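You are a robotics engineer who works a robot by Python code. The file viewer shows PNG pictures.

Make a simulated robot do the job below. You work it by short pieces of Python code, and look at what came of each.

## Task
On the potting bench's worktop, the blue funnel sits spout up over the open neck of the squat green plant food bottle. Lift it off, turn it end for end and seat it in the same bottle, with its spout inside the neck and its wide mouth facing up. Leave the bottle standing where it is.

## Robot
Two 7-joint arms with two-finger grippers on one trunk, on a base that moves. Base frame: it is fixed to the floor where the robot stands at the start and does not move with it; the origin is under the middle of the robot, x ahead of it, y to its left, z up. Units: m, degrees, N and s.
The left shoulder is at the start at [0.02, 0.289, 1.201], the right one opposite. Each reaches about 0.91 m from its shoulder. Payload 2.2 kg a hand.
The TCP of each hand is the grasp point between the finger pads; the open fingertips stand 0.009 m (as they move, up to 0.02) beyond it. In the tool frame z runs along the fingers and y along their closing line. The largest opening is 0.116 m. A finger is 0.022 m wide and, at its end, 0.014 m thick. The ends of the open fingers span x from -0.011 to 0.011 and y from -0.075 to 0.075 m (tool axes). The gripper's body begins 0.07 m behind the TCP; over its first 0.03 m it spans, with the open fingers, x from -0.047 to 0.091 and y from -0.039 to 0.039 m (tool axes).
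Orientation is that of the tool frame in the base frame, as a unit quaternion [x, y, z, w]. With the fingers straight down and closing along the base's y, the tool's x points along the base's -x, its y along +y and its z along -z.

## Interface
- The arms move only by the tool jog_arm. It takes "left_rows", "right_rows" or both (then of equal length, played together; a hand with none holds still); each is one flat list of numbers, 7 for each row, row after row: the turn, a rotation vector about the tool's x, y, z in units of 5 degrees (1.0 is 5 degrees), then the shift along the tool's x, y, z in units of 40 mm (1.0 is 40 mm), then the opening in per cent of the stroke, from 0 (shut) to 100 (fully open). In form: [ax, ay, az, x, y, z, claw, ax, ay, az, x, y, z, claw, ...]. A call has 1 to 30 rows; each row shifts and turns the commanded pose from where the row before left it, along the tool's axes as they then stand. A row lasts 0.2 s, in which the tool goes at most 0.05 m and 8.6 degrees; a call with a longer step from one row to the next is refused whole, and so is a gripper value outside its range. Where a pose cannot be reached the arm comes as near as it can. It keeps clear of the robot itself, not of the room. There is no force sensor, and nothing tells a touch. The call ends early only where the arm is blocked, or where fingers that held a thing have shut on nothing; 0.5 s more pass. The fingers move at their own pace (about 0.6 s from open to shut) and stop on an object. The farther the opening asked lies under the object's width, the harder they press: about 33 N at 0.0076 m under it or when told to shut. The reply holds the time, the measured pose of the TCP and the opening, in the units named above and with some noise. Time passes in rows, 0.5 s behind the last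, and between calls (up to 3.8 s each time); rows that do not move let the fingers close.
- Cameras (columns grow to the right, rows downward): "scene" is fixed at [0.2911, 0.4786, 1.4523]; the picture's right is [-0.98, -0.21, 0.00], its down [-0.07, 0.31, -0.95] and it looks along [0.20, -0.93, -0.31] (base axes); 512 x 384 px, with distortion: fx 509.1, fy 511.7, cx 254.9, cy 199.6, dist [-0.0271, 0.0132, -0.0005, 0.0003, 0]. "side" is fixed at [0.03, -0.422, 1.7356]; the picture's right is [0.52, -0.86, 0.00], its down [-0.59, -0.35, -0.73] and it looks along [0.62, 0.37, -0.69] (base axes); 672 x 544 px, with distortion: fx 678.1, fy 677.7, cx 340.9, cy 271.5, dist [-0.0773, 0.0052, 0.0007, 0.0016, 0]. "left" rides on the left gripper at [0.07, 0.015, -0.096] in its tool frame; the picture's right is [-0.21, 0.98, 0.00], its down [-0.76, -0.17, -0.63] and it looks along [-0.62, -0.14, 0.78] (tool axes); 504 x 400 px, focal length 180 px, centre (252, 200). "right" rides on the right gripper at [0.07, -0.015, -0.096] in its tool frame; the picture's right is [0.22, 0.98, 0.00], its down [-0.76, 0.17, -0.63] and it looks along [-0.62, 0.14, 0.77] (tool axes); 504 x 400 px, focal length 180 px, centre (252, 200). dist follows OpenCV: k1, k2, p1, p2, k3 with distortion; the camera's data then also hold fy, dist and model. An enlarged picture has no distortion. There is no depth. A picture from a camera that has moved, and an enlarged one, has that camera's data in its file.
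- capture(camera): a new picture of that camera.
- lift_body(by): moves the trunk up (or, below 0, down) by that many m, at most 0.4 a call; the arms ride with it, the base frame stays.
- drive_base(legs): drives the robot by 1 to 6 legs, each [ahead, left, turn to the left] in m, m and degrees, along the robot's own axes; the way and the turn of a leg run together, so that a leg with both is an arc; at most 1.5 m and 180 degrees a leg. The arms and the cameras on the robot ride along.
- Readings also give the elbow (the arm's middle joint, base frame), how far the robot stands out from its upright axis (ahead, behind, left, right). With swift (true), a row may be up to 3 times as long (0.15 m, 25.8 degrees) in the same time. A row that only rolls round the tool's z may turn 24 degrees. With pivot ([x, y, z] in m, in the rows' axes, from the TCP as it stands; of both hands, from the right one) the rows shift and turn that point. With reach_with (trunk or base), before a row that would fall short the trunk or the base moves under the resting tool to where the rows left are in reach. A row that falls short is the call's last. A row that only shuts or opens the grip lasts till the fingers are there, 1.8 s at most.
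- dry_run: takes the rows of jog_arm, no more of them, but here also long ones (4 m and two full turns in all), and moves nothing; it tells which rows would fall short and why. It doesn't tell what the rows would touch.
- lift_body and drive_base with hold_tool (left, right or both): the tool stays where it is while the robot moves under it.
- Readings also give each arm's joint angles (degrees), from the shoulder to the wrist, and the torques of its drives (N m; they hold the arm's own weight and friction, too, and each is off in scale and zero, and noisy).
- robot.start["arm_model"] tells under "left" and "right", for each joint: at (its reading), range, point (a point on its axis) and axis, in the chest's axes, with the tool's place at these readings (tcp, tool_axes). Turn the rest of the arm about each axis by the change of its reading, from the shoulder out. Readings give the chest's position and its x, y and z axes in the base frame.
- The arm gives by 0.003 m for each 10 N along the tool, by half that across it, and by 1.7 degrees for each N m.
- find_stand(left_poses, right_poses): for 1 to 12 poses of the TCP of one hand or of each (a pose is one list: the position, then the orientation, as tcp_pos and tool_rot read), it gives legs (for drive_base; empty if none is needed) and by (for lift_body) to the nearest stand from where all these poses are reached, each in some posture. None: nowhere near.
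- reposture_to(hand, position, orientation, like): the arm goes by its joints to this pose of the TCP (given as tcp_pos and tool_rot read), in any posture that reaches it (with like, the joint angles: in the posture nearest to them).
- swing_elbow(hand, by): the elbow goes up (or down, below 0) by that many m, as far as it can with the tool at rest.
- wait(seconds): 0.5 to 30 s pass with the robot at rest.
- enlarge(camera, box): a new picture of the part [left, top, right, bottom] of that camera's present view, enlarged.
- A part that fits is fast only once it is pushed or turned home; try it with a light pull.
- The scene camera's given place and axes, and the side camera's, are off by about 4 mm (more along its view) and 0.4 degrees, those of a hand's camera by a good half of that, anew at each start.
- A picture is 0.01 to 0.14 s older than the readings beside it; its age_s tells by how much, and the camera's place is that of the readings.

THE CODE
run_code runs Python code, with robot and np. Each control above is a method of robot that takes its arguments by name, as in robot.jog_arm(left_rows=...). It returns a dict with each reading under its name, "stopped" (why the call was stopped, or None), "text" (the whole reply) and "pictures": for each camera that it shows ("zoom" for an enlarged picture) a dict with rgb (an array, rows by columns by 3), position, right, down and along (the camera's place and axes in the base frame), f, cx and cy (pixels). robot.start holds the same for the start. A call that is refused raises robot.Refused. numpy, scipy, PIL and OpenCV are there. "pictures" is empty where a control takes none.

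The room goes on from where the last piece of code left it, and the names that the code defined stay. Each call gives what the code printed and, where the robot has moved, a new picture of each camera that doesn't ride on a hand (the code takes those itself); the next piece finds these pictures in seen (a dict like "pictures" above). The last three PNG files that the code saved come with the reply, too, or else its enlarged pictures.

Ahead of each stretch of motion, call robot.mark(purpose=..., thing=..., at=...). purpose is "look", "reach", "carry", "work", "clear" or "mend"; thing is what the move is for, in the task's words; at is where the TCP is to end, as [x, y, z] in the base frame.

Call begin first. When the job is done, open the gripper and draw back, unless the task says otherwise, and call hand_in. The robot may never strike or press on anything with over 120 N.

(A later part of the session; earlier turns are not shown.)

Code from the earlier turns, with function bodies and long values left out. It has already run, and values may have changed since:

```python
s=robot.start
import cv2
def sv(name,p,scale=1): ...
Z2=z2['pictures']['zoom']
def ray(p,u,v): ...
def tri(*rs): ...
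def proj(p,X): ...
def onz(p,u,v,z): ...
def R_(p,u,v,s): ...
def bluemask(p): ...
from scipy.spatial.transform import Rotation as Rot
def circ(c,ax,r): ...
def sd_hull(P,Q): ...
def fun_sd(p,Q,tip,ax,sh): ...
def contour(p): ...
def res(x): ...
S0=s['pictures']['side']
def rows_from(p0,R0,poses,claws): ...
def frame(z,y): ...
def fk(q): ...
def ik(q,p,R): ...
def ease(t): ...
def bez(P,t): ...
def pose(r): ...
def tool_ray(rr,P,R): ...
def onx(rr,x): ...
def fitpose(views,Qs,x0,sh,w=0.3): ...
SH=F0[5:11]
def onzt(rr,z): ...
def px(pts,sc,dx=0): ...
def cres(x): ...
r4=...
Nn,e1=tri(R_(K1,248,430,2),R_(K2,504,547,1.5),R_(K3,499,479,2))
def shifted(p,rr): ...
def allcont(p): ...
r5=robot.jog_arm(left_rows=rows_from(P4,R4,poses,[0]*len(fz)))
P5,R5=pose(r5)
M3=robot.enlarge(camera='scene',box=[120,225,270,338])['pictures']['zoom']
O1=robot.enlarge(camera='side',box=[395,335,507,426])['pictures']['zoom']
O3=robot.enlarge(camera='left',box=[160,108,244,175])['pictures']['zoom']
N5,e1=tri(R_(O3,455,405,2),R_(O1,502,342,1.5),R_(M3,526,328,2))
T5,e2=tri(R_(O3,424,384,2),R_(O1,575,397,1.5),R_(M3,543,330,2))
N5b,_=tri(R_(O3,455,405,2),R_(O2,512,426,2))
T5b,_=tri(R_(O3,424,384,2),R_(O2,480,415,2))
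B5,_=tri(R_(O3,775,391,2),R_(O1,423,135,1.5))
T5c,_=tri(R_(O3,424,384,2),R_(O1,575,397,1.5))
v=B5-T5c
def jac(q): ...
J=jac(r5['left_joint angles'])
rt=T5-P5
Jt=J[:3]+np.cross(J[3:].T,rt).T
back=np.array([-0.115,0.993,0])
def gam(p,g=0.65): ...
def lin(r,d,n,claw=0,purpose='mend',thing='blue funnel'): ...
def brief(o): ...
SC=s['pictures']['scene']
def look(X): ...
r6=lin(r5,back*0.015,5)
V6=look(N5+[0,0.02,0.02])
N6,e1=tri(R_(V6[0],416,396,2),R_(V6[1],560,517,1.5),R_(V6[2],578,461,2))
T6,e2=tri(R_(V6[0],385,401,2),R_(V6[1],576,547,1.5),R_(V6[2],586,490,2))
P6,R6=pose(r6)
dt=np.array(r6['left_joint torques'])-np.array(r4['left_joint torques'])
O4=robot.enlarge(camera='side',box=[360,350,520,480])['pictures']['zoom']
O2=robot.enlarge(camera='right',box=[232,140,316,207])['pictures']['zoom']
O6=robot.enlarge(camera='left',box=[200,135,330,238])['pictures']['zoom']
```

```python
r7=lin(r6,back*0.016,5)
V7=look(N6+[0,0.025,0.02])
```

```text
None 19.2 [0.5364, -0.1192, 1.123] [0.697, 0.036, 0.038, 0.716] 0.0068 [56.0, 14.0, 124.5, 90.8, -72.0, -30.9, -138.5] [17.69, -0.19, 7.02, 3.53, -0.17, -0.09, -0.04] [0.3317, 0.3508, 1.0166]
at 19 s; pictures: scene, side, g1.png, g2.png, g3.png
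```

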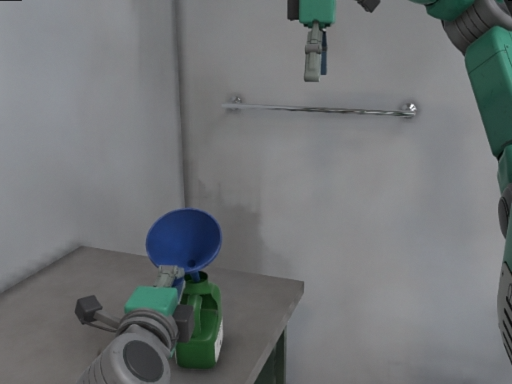

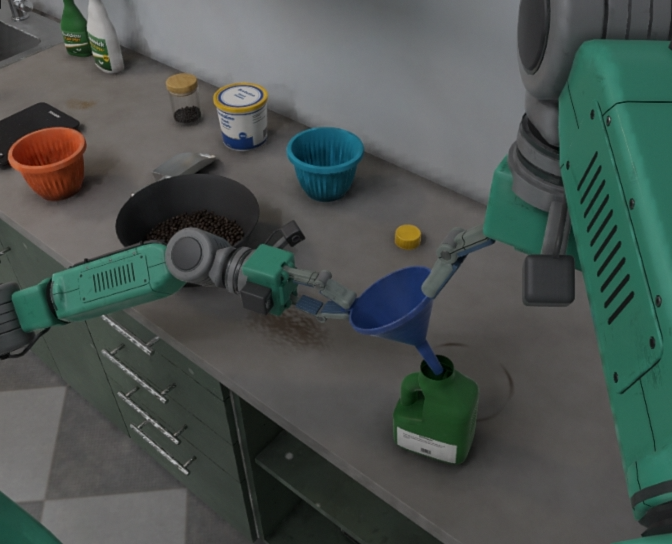

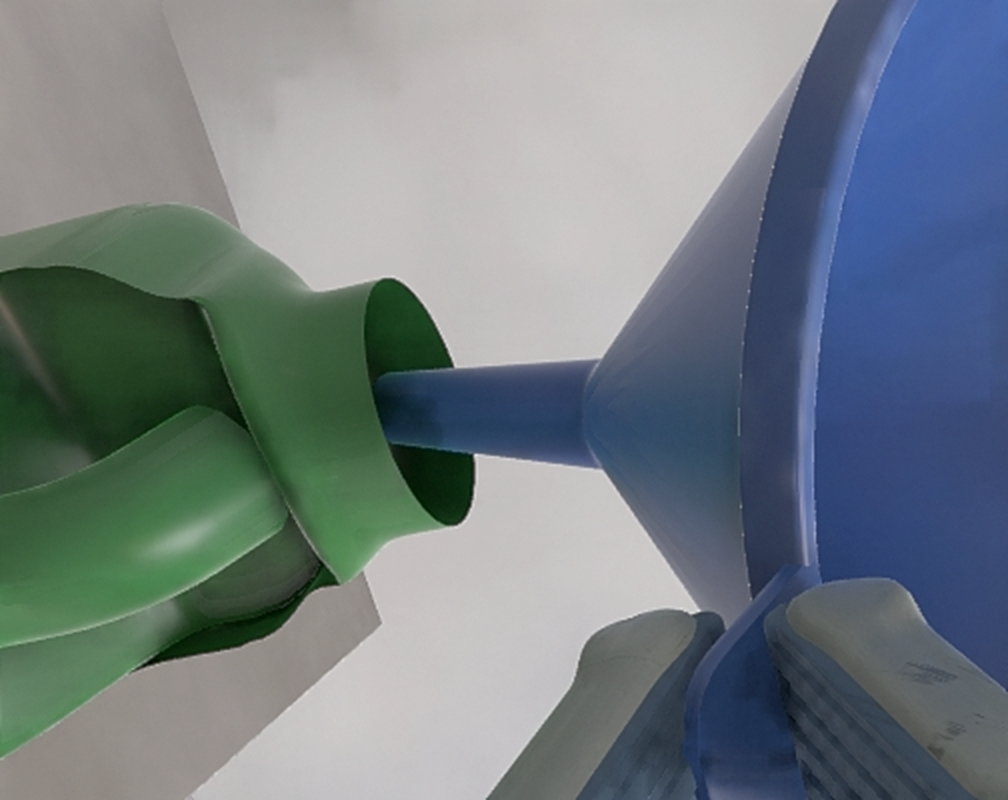

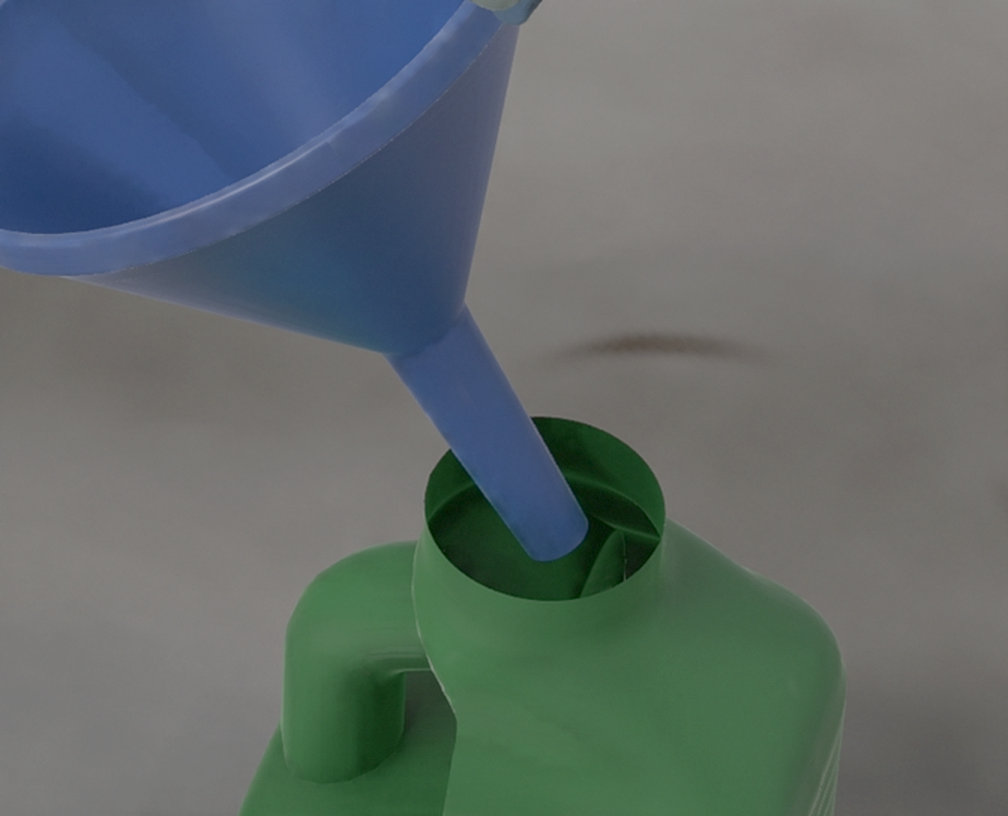

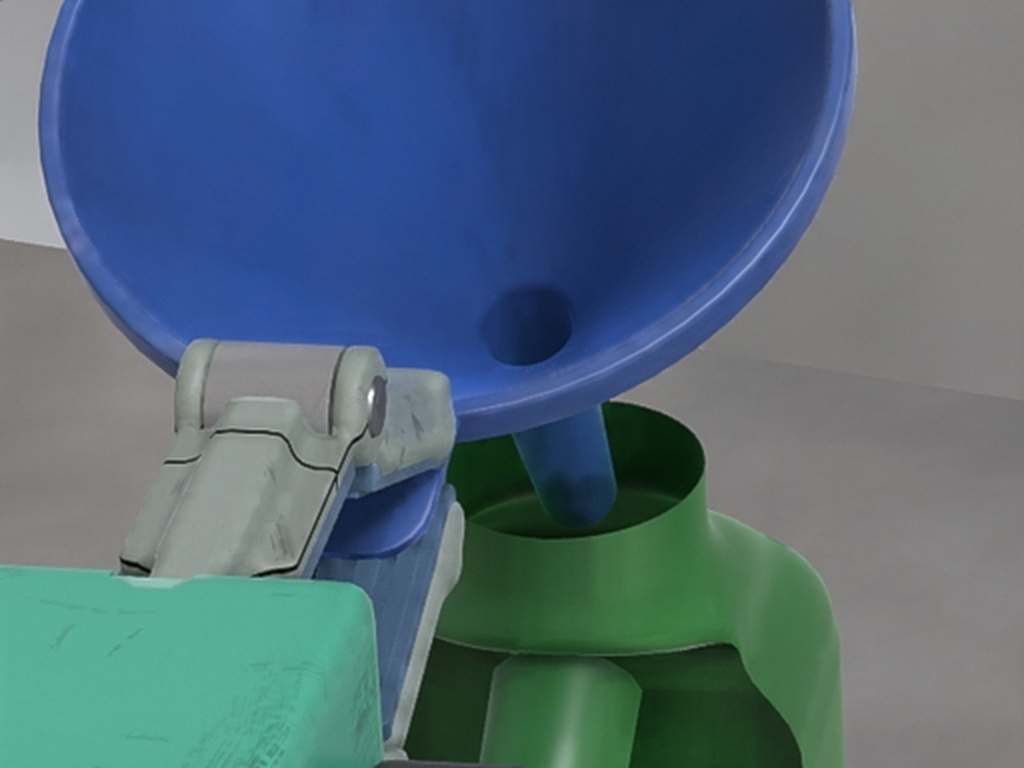

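```python
N7,e1=tri(R_(V7[0],423,401,2),R_(V7[1],545,509,1.5),R_(V7[2],573,468,2))
T7,e2=tri(R_(V7[0],392,409,2),R_(V7[1],559,537,1.5),R_(V7[2],581,500,2))
print(N7,np.array(e1),T7,np.array(e2),'tip-neck',T7-N7,'moved',N7-Nn)
P7,R7=pose(r7);print('tip in tool',R7.inv().apply(T7-P7))
O4b=O4
O4=robot.enlarge(camera='side',box=[360,350,520,480])['pictures']['zoom']
def label(p):
    a=p['rgb'].astype(int);g=((a[...,1]-a[...,0]>12)&(a[...,1]-a[...,2]>10)).astype(np.uint8)
    hull=np.zeros_like(g);c=max(cv2.findContours(g,cv2.RETR_EXTERNAL,cv2.CHAIN_APPROX_NONE)[0],key=cv2.contourArea);cv2.fillConvexPoly(hull,cv2.convexHull(c),1)
    m=((a[...,0]>62)&(abs(a[...,1]-a[...,0])<14)&(hull>0)).astype(np.uint8)
    c=max(cv2.findContours(m,cv2.RETR_EXTERNAL,cv2.CHAIN_APPROX_NONE)[0],key=cv2.contourArea)[:,0]
    return np.array([c[np.argmax(c@np.array(d))] for d in((-1,0.8),(-1,-1),(1,1),(1,-0.8))])
zs=[0.9214,0.9624,0.9214,0.9624]
L0=np.array([onz(Z2,*q,z) for q,z in zip(label(Z2),zs)])
def shift(p): return np.array([onz(p,*q,z) for q,z in zip(label(p),zs)])-L0
print(label(Z2));print(shift(O4b));print(shift(O4))
dt=np.array(r7['left_joint torques'])-np.array(r4['left_joint torques'])
print('force on tip',-np.linalg.lstsq(Jt.T,dt,rcond=None)[0])
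O2=robot.enlarge(camera='side',box=[410,345,466,390])['pictures']['zoom']
O5=robot.enlarge(camera='scene',box=[130,260,290,380])['pictures']['zoom']
sv('g1.png',O4,1.5);sv('g2.png',gam(O2,.45),1.5);sv('g3.png',O5,2)
```

```text
[ 0.5508 -0.2507  1.0634] [0.0029 0.0012 0.0027] [ 0.5507 -0.2536  1.0567] [0.0023 0.0012 0.0028] tip-neck [-0.0001 -0.0029 -0.0067] moved [ 0.003  -0.0273  0.0025]
tip in tool [ 0.0001 -0.0699  0.1333]
[[213 439]
 [216 384]
 [396 509]
 [405 456]]
[[ 0.0037 -0.0415  0.    ]
 [ 0.0039 -0.0409  0.    ]
 [ 0.0048 -0.0414  0.    ]
 [ 0.0052 -0.0407  0.    ]]
[[ 0.003  -0.0374  0.    ]
 [ 0.0027 -0.0346  0.    ]
 [ 0.0073 -0.0364 -0.    ]
 [ 0.0076 -0.0328  0.    ]]
force on tip [ 3.2394 -4.3186  4.6267]
at 19 s; pictures: g1.png, g2.png, g3.png
```

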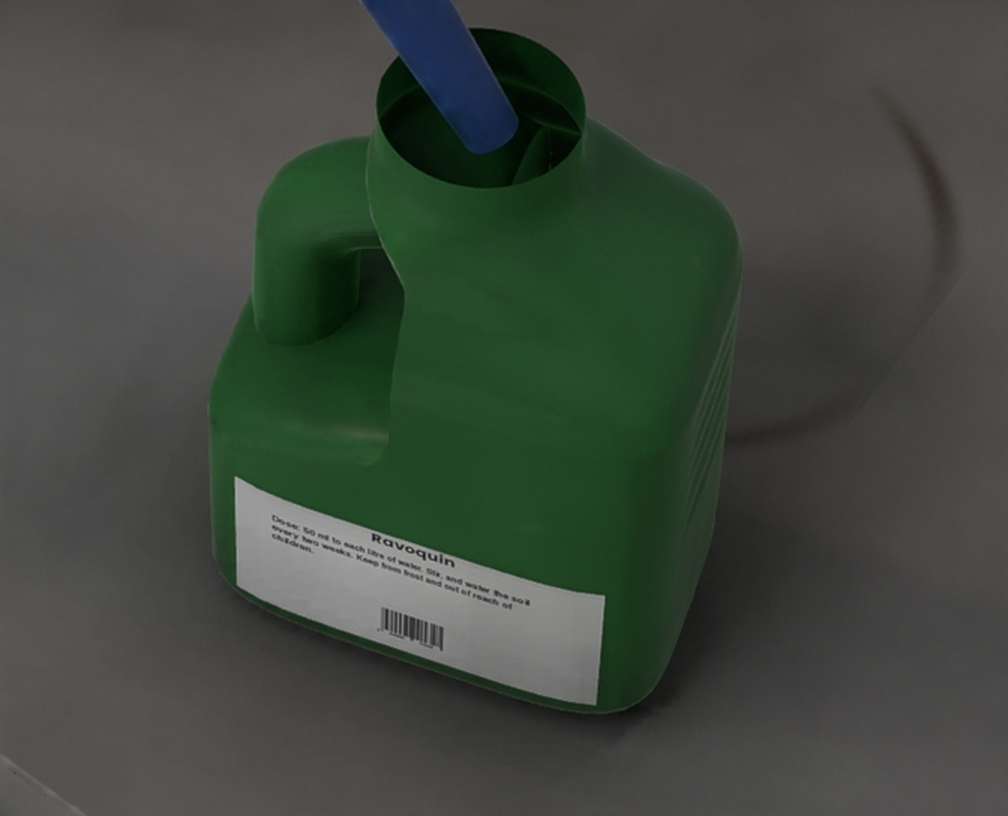

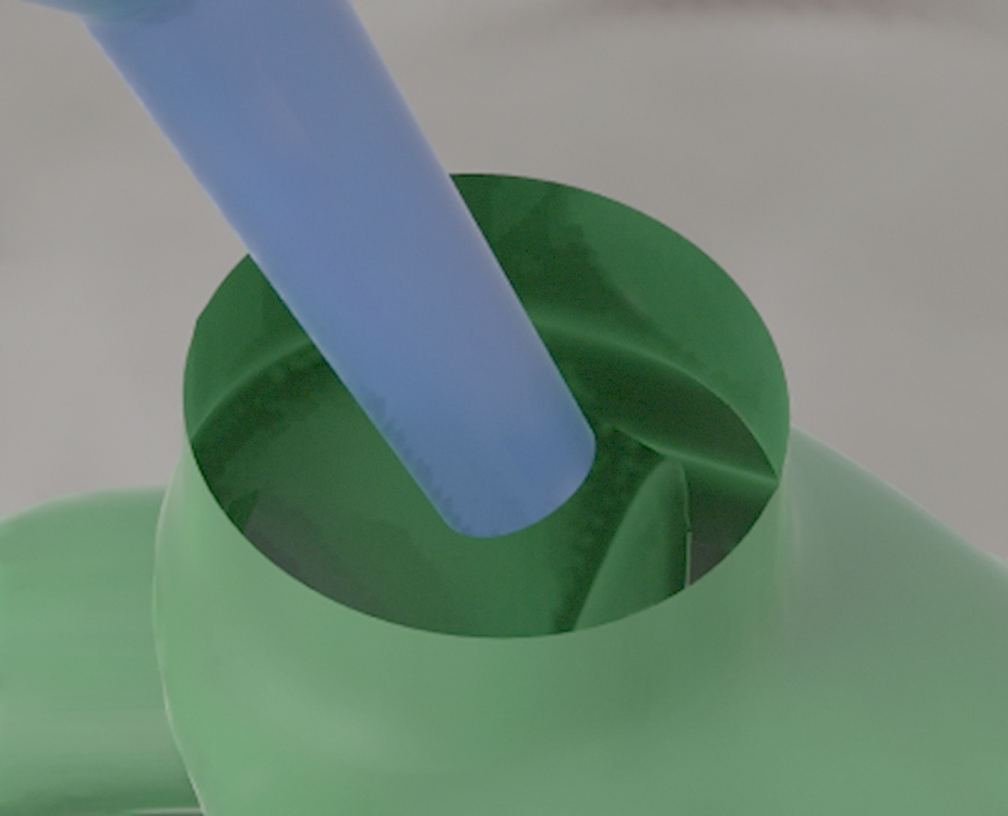

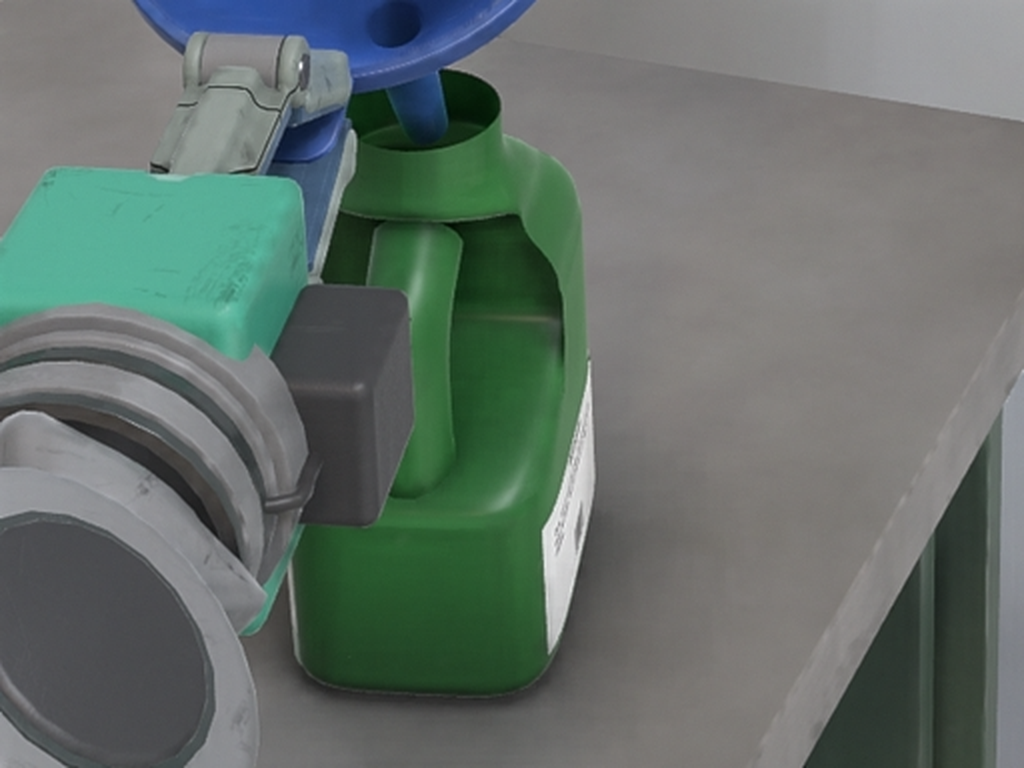

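```python
def pivot_move(r,T,deg,d,n,purpose='mend',claw=0,dfrac=1.0,dry=False):
    P,R=pose(r);ax=R.apply([1,0,0]);ax[2]=0;ax/=np.linalg.norm(ax);poses=[]
    for i in range(1,n+1):
        t=ease(i/n);Q=Rot.from_rotvec(ax*np.radians(deg)*t)
        poses.append((T+np.array(d)*ease(min(1,i/n/dfrac))+Q.apply(P-T),Q*R))
    rows=rows_from(P,R,poses,[claw]*n)
    tx=robot.dry_run(left_rows=rows)['text'];print(tx,poses[-1][0],poses[-1][1].apply([0,0,1]))
    if dry or not tx.startswith('every'): return None
    robot.mark(purpose=purpose,thing='blue funnel',at=[float(v) for v in poses[-1][0]])
    o=robot.jog_arm(left_rows=rows);brief(o);return o
# positive turn about tool x must pitch the fingers downward
assert Rot.from_rotvec(R7.apply([1,0,0])*0.3).apply(R7.apply([0,0,1]))[2]<-0.2
r8=pivot_move(r7,T7,18,-back*0.010,9,dfrac=0.5)
V8=look(N6+[0,0.01,0.03])
```

```text
every row is in reach [ 0.5404 -0.1561  1.1615] [ 0.1002 -0.9538 -0.2833]
None 21.4 [0.5409, -0.1569, 1.1637] [0.799, 0.045, 0.032, 0.598] 0.0057 [75.9, 11.6, 113.0, 86.5, -83.3, -37.6, -112.3] [19.05, -0.39, 6.45, 2.02, -0.19, -0.44, 0.09] [0.3718, 0.3349, 1.1257]
at 21 s; pictures: scene, side, g1.png, g2.png, g3.png
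```

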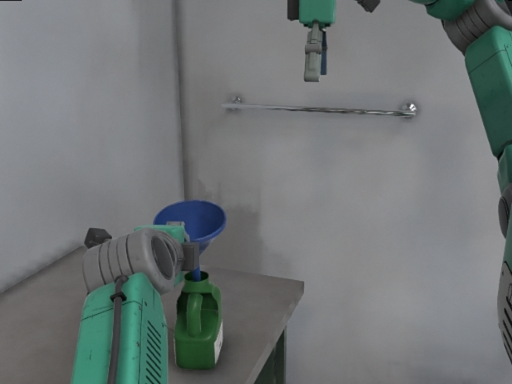

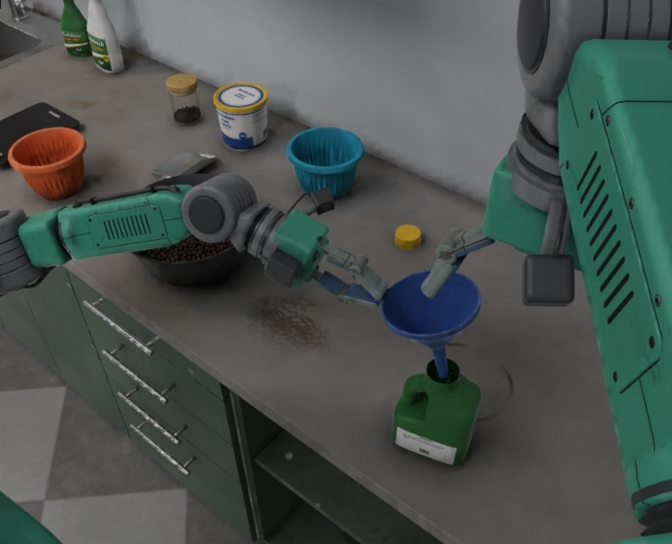

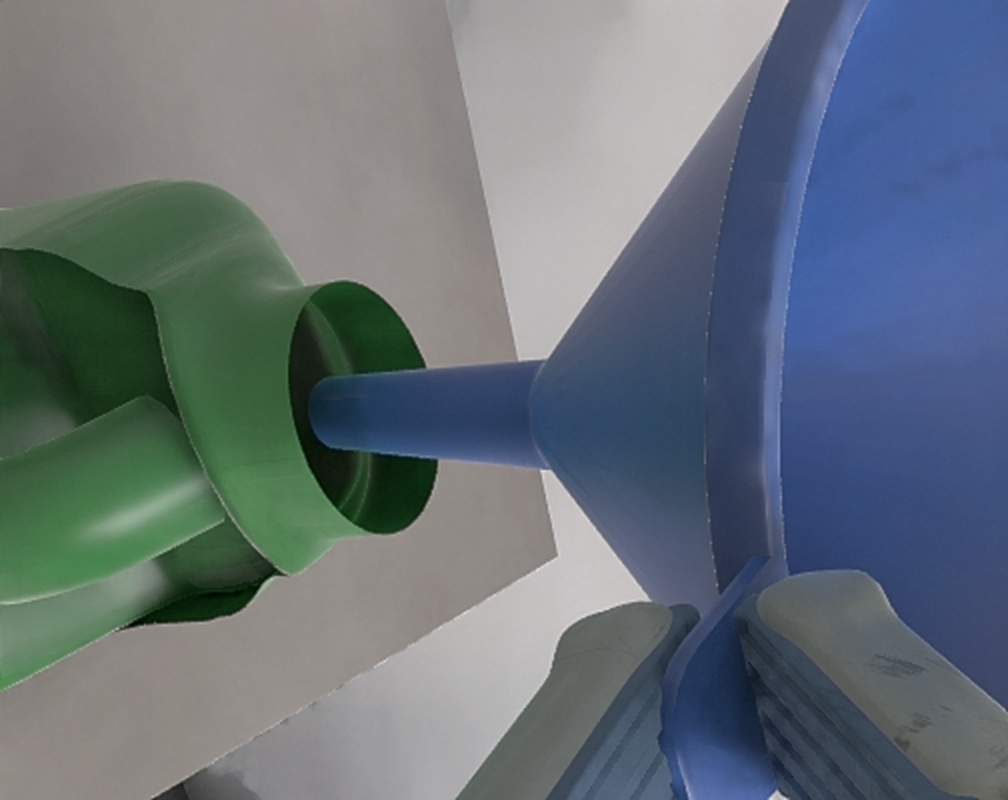

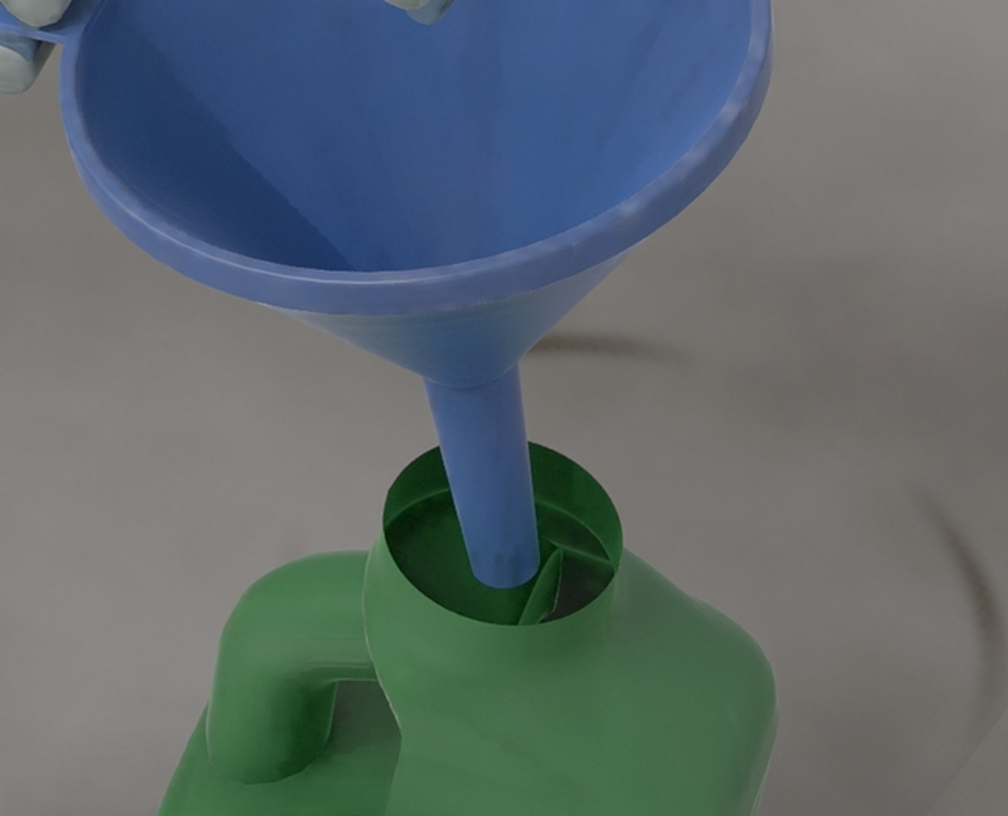

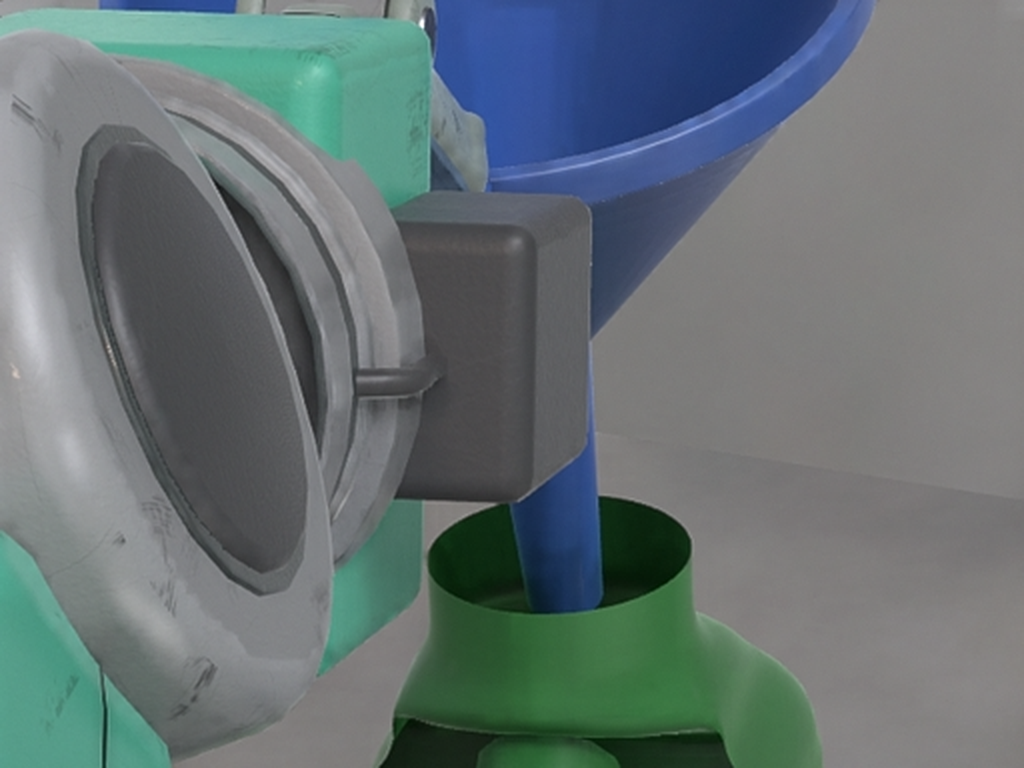

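```python
N8,e1=tri(R_(V8[0],366,407,2),R_(V8[1],503,531,1.5),R_(V8[2],560,554,2))
T8,e2=tri(R_(V8[0],334,413,2),R_(V8[1],505,571,1.5),R_(V8[2],565,603,2))
print(N8,np.array(e1),T8,np.array(e2),'tip-neck',T8-N8,'moved',N8-Nn)
P8,R8=pose(r8);print('tip in tool',R8.inv().apply(T8-P8))
O4=robot.enlarge(camera='side',box=[360,350,520,480])['pictures']['zoom'];print(shift(O4))
O6=robot.enlarge(camera='left',box=[70,90,240,225])['pictures']['zoom']
O5=robot.enlarge(camera='scene',box=[155,275,245,343])['pictures']['zoom']
O2=robot.enlarge(camera='right',box=[225,140,345,235])['pictures']['zoom']
sv('g1.png',gam(O6,.6),2);sv('g2.png',gam(O5,.6),2);sv('g3.png',gam(O2,.6),2)
```

```text
[ 0.5517 -0.2585  1.0606] [0.002  0.0011 0.0022] [ 0.5511 -0.2603  1.0516] [0.0018 0.0009 0.0017] tip-neck [-0.0006 -0.0018 -0.0091] moved [ 0.004  -0.0352 -0.0002]
tip in tool [-0.0009 -0.0783  0.1313]
[[ 0.0033 -0.0342  0.    ]
 [ 0.0032 -0.0347  0.    ]
 [ 0.0031 -0.0344  0.    ]
 [ 0.0041 -0.034   0.    ]]
at 21 s; pictures: g1.png, g2.png, g3.png
```

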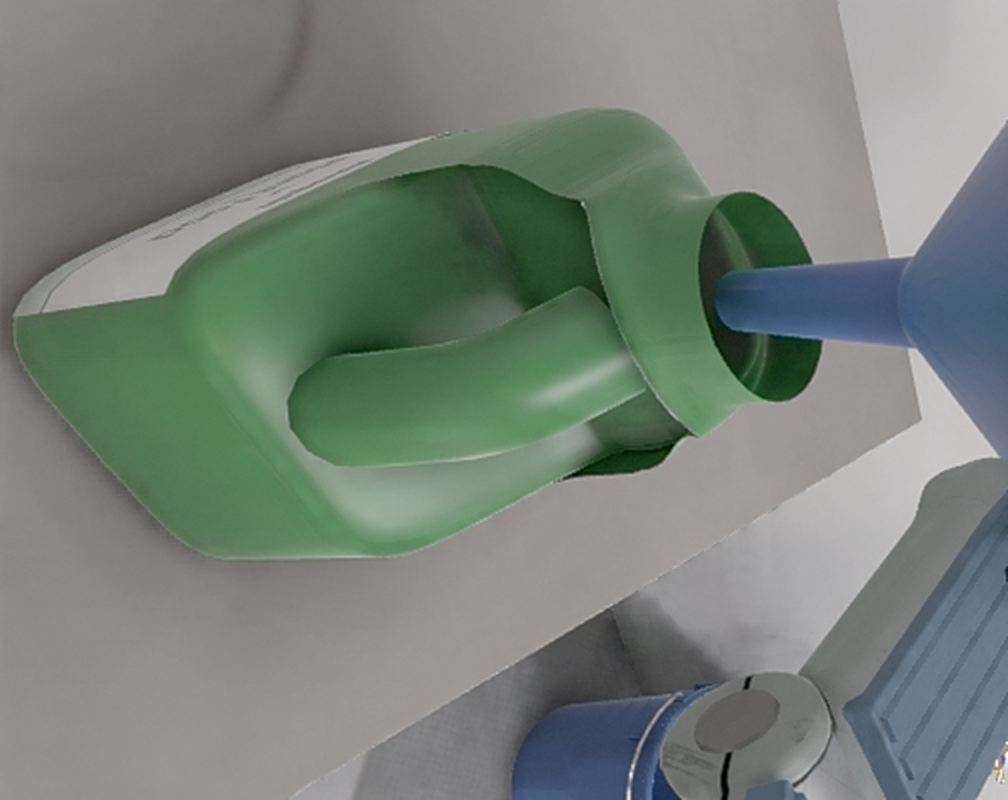

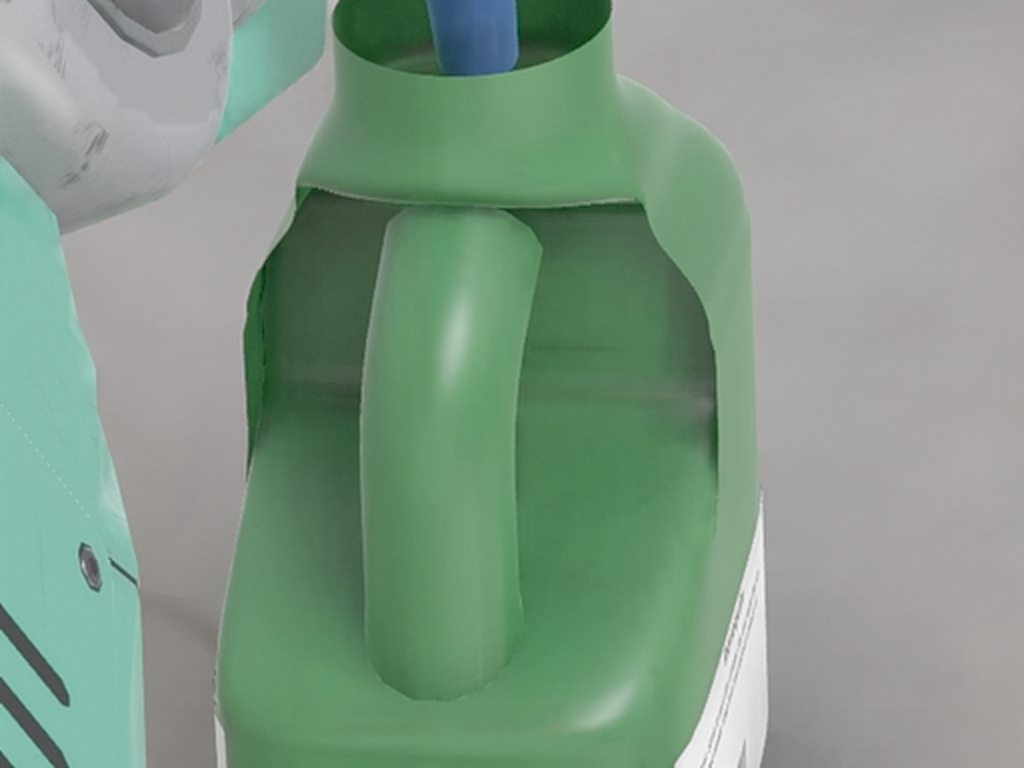

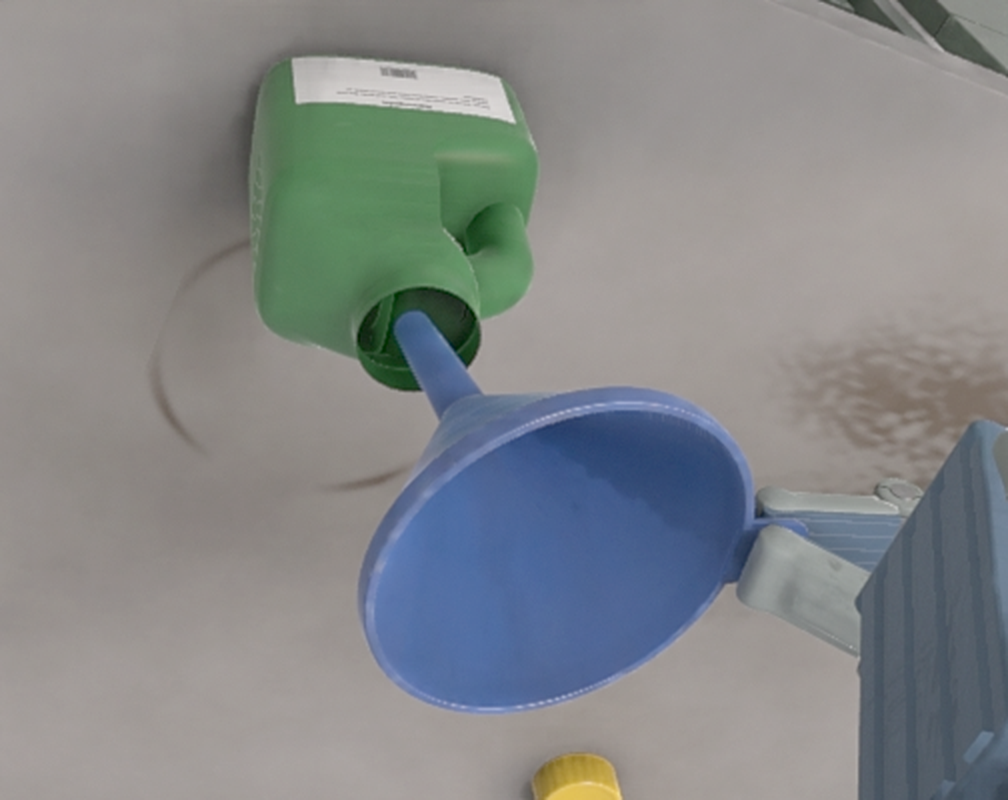

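```python
r9=pivot_move(r8,T8,15,back*0.002+[0,0,-0.002],8)
V9=look(N8+[0,0.0,0.02])
```

```text
every row is in reach [ 0.5443 -0.1873  1.1848] [ 0.0934 -0.8486 -0.5208]
None 23.4 [0.5449, -0.1857, 1.1844] [0.871, 0.046, 0.024, 0.489] 0.0055 [87.6, 4.1, 109.3, 76.1, -82.2, -50.8, -106.8] [19.16, -0.19, 6.41, 0.44, -0.23, -0.76, -0.01] [0.3862, 0.2846, 1.1951]
at 23 s; pictures: scene, side, g1.png, g2.png, g3.png
```

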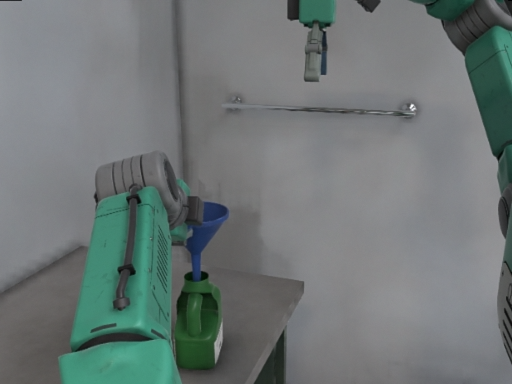

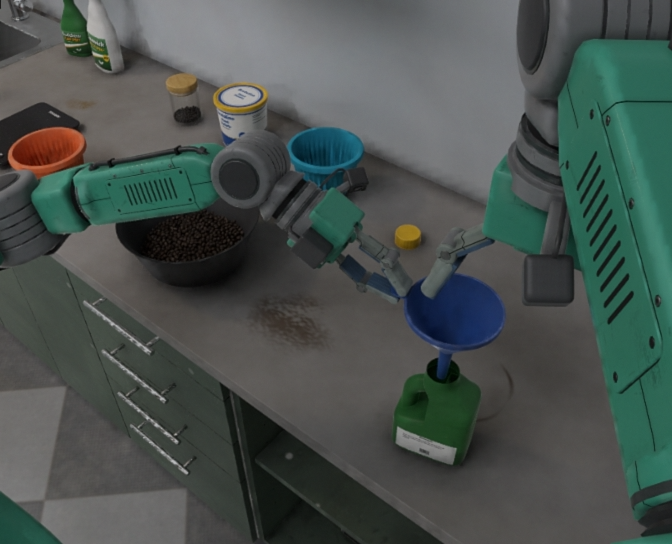

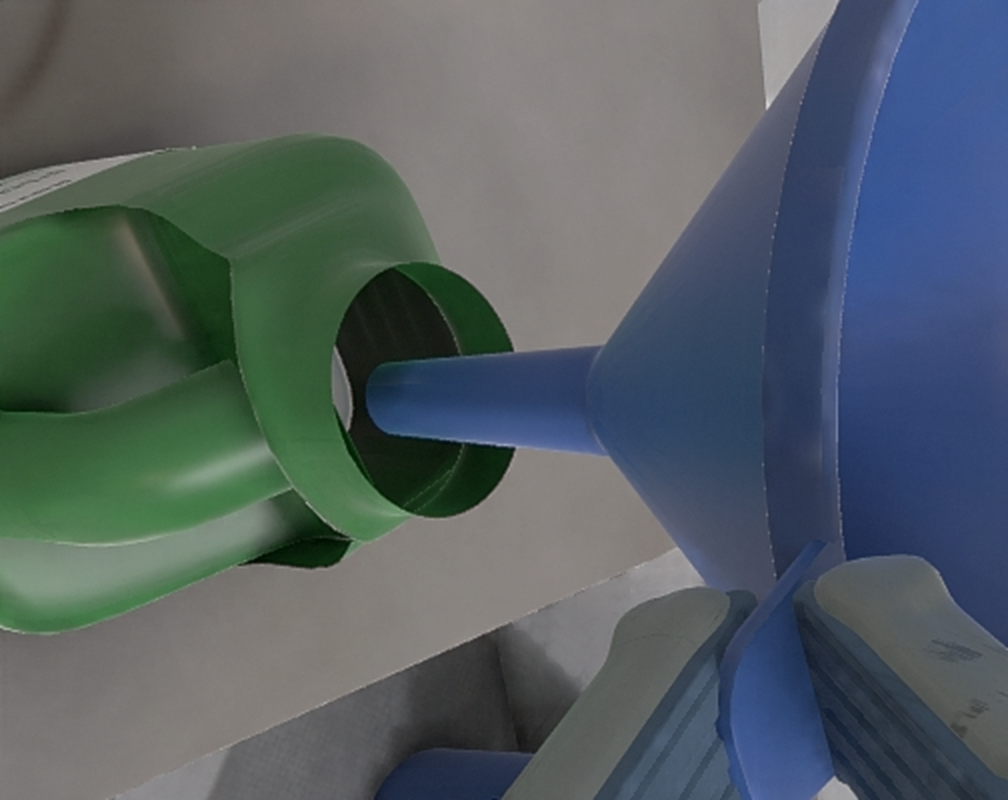

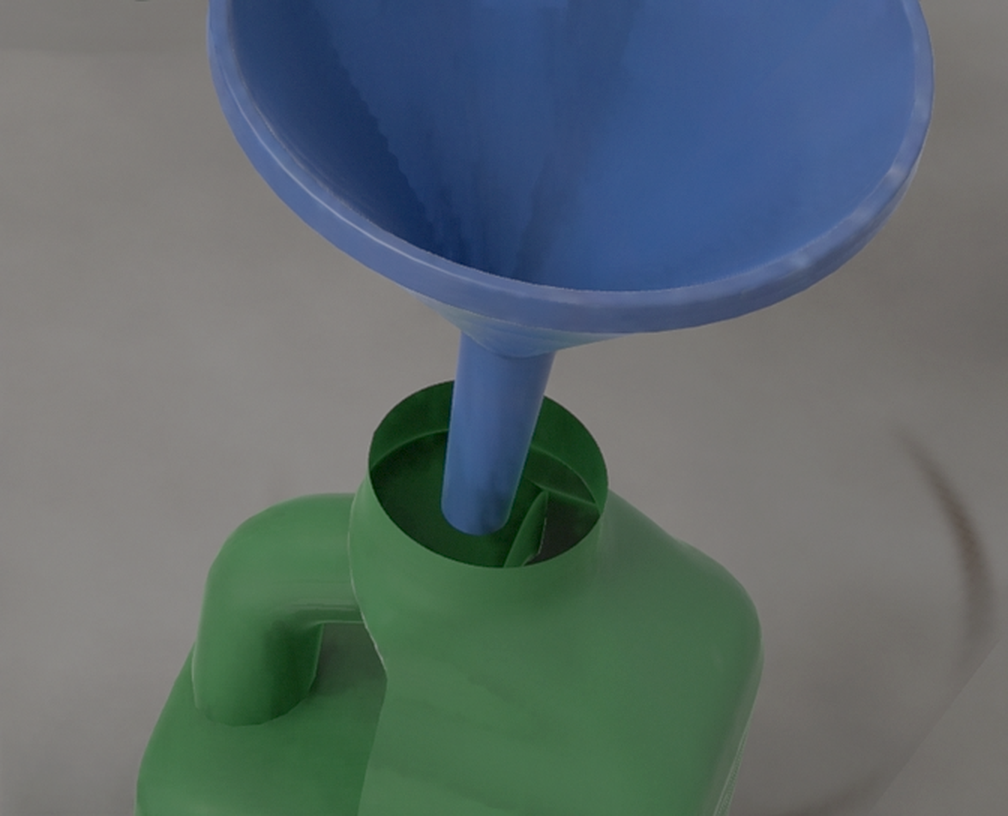

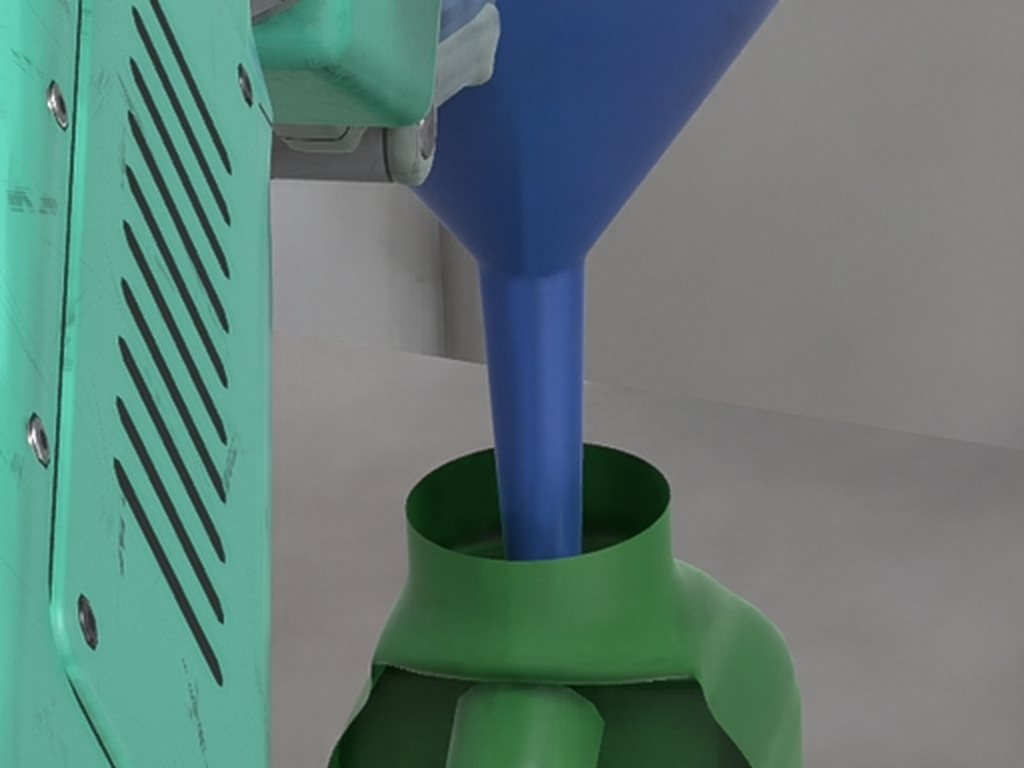

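```python
P9,R9=pose(r9)
N9,e1=tri(R_(V9[0],428,390,2),R_(V9[1],488,472,1.5))
T9,e2=tri(R_(V9[0],390,398,2),R_(V9[1],475,510,1.5))
B9,_=tri(R_(V9[0],607,400,2),R_(V9[1],507,338,1.5))
v=(B9-T9)/np.linalg.norm(B9-T9);print(T9-N9,v,np.degrees(np.arctan2(*R9.inv().apply(v)[[2,1]])),R9.inv().apply(T9-P9))
pinch=P9+R9.apply([0,0.001,0.011])
r10=pivot_move(r9,pinch,-11,[0,0,0.007],6)
V10=look(N8+[0,0.0,0.02])
```

```text
[-0.0014  0.0007 -0.0099] [-0.0116 -0.0283  0.9995] -29.845441885144915 [-0.0003 -0.0761  0.1306]
every row is in reach [ 0.5448 -0.185   1.1894] [ 0.0954 -0.9325 -0.3484]
None 25.0 [0.5456, -0.1868, 1.1862] [0.824, 0.044, 0.031, 0.564] 0.0015 [81.8, 6.0, 112.4, 79.8, -83.3, -42.9, -109.6] [21.5, -1.49, 9.78, 1.61, 0.17, 1.01, -0.03] [0.3816, 0.2988, 1.1617]
at 25 s; pictures: scene, side, g1.png, g2.png, g3.png
```

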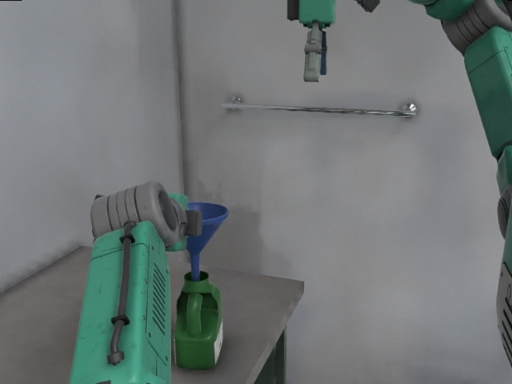

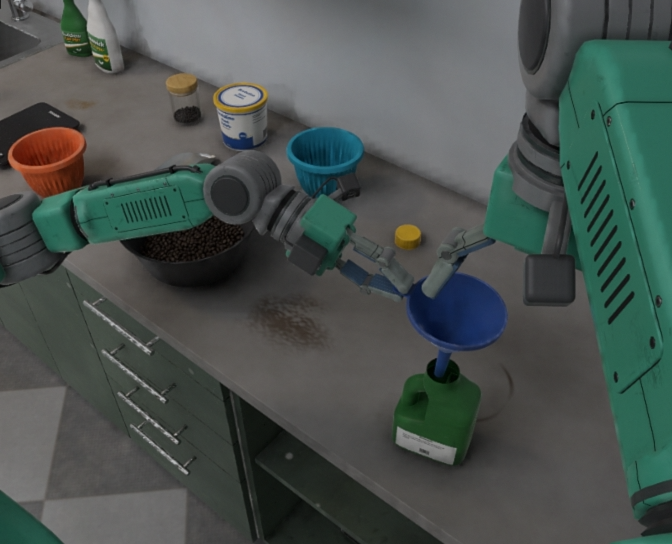

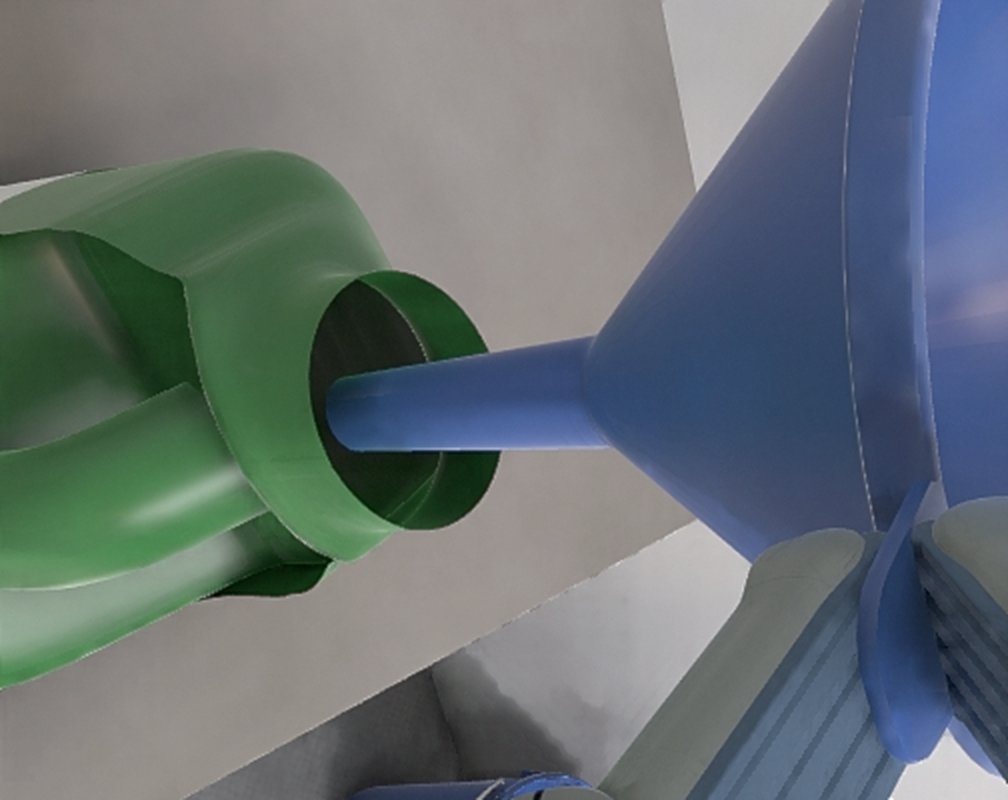

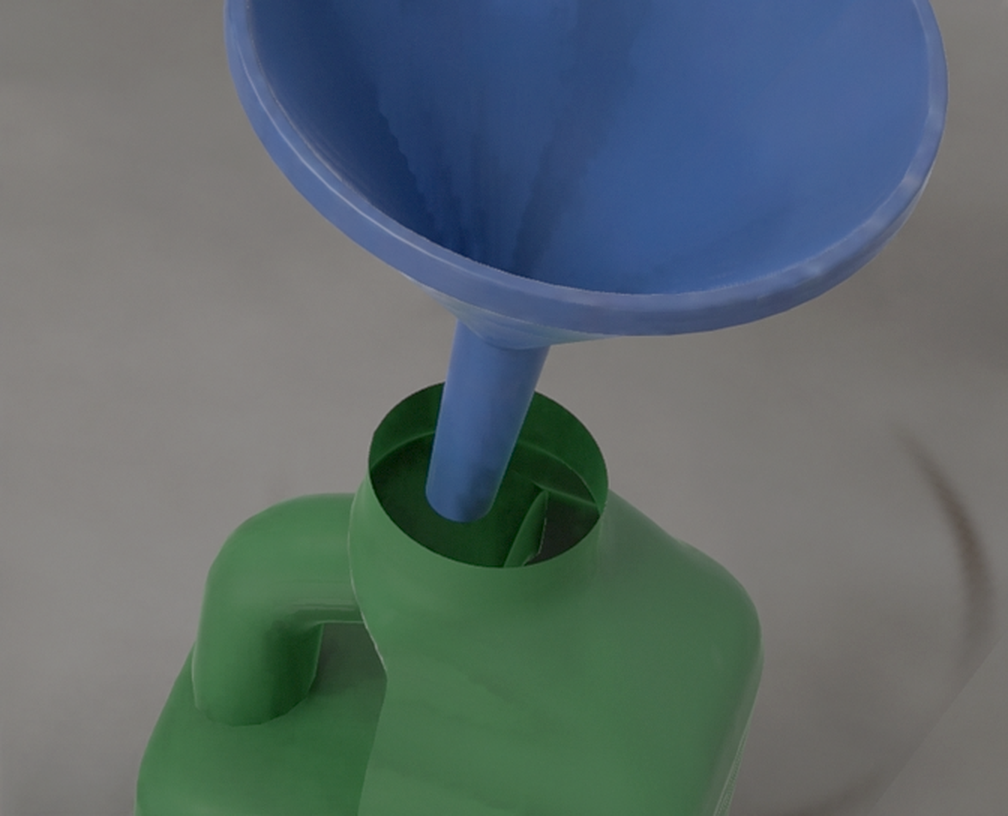

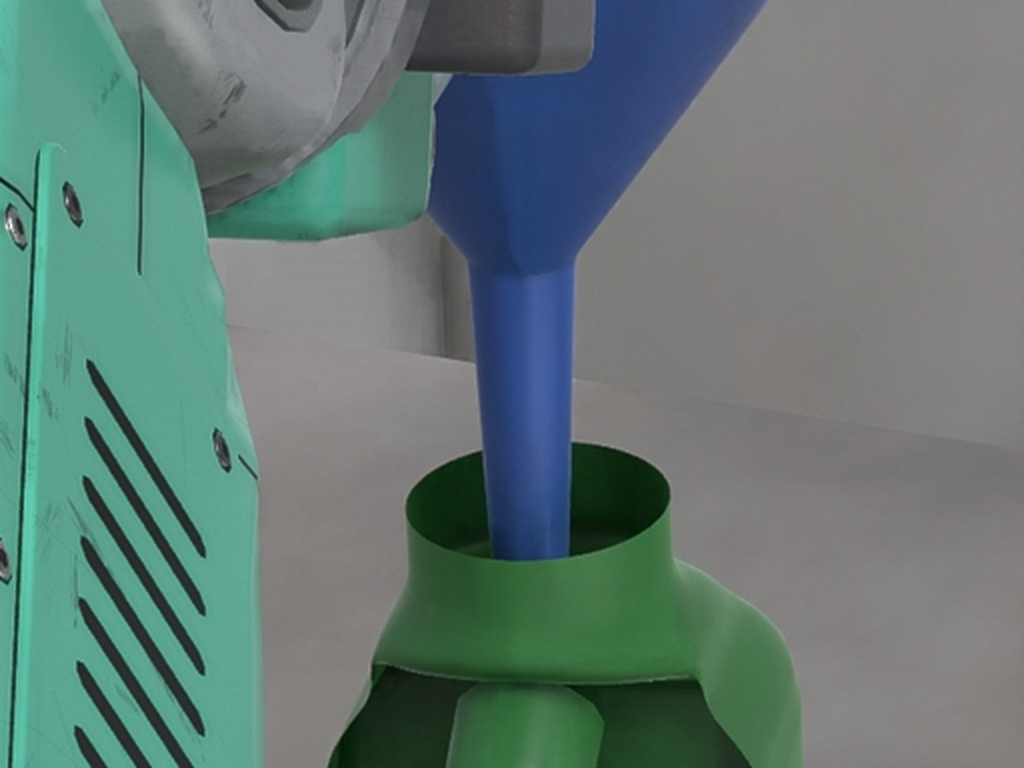

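```python
P10,R10=pose(r10)
N10,e1=tri(R_(V10[0],408,400,2),R_(V10[1],488,472,1.5))
T10,e2=tri(R_(V10[0],351,413,2),R_(V10[1],459,497,1.5))
B10,_=tri(R_(V10[0],606,392,2),R_(V10[1],503,331,1.5))
v=(B10-T10)/np.linalg.norm(B10-T10);print(T10-N10,v,np.degrees(np.arctan2(*R10.inv().apply(v)[[2,1]])),R10.inv().apply(T10-P10))
def shiftedN(p,rr,N):
    q=dict(p);o,d=rr;v=N-o;return v-d*(v@d)
OFF={'left':shiftedN(V10[0],R_(V10[0],408,400,2),N8),'side':shiftedN(V10[1],R_(V10[1],488,472,1.5),N8),'scene':shiftedN(V10[2],R_(V10[2],538,501,2),N8)}
def measure(T,ax):
    vs=[];Qs_=[];cam=robot.capture(camera='left')['pictures']['left']
    for nm,p in(('left',cam),('side',S0),('scene',SC)):
        uv=proj(p,np.r_[circ(T+ax*0.125,ax,0.066),circ(T-ax*0.03,ax,0.03)]);lo=np.maximum(uv.min(0),0);hi=uv.max(0)
        z=dict(robot.enlarge(camera=nm,box=[int(lo[0]),int(lo[1]),int(hi[0]),int(hi[1])])['pictures']['zoom'])
        z['position']=z['position']+OFF[nm];vs.append(z)
    tip=T
    for gate in(8,2.5):
        Qs_=[]
        for p in vs:
            Q=allcont(p);k=np.linalg.norm(tip-p['position'])/p['f']*1000
            Qs_.append(Q[abs(fun_sd(p,Q,tip,ax,SH)*k)<gate])
        tip,ax,off,e=fitpose(vs,Qs_,np.r_[tip,ax],SH,w=5)
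    sv('g1.png',gam(vs[0],.8),2);sv('g2.png',gam(vs[1]),1.5);sv('g3.png',vs[2],2)
    return tip,ax,e
tip,ax,e=measure(T10,v);print('fit',tip-N8,ax,e)
across=np.array([0.993,0.115,0])
def probe(r,tip,goal,up=0.003):
    P,R=pose(r);d=goal-tip;h=np.array([d[0],d[1],0]);U=np.array([0,0,up]);Z=np.array([0,0,d[2]])
    pts=[U*0.7,U+h*0.3,U+h*0.8,h+U*0.6+Z*0.4,h+U*0.25+Z*0.75,h+Z]
    robot.mark(purpose='mend',thing='blue funnel',at=[float(v) for v in P+d])
    o=robot.jog_arm(left_rows=rows_from(P,R,[(P+q,R) for q in pts],[0]*len(pts)));brief(o);return o
goal=N8-across*0.0105+[0,0,-0.0145]
r11=probe(r10,tip,goal)
tip11,ax11,e=measure(tip+pose(r11)[0]-P10,ax);print('hand moved',pose(r11)[0]-P10,'fit',tip11-N8,ax11,e)
```

```text
[-0.0004  0.0043 -0.0095] [-0.0184 -0.0821  0.9965] -16.64478417860239 [-0.0001 -0.1021  0.1112]
fit [-0.0002  0.005  -0.008 ] [ 0.0058 -0.0688  0.9976] 0.24981605139178148
None 26.5 [0.5348, -0.1901, 1.183] [0.822, 0.043, 0.033, 0.567] 0.0015 [81.9, 6.5, 110.9, 82.2, -85.0, -40.6, -107.0] [18.33, -1.87, 6.76, 2.04, 0.14, -0.14, 0.06] [0.3815, 0.3011, 1.1611]
hand moved [-0.0108 -0.0033 -0.0032] fit [-0.0092 -0.0045 -0.0076] [-0.0086 -0.0265  0.9996] 0.21603184238909123
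at 27 s; pictures: scene, side, g1.png, g2.png, g3.png
```

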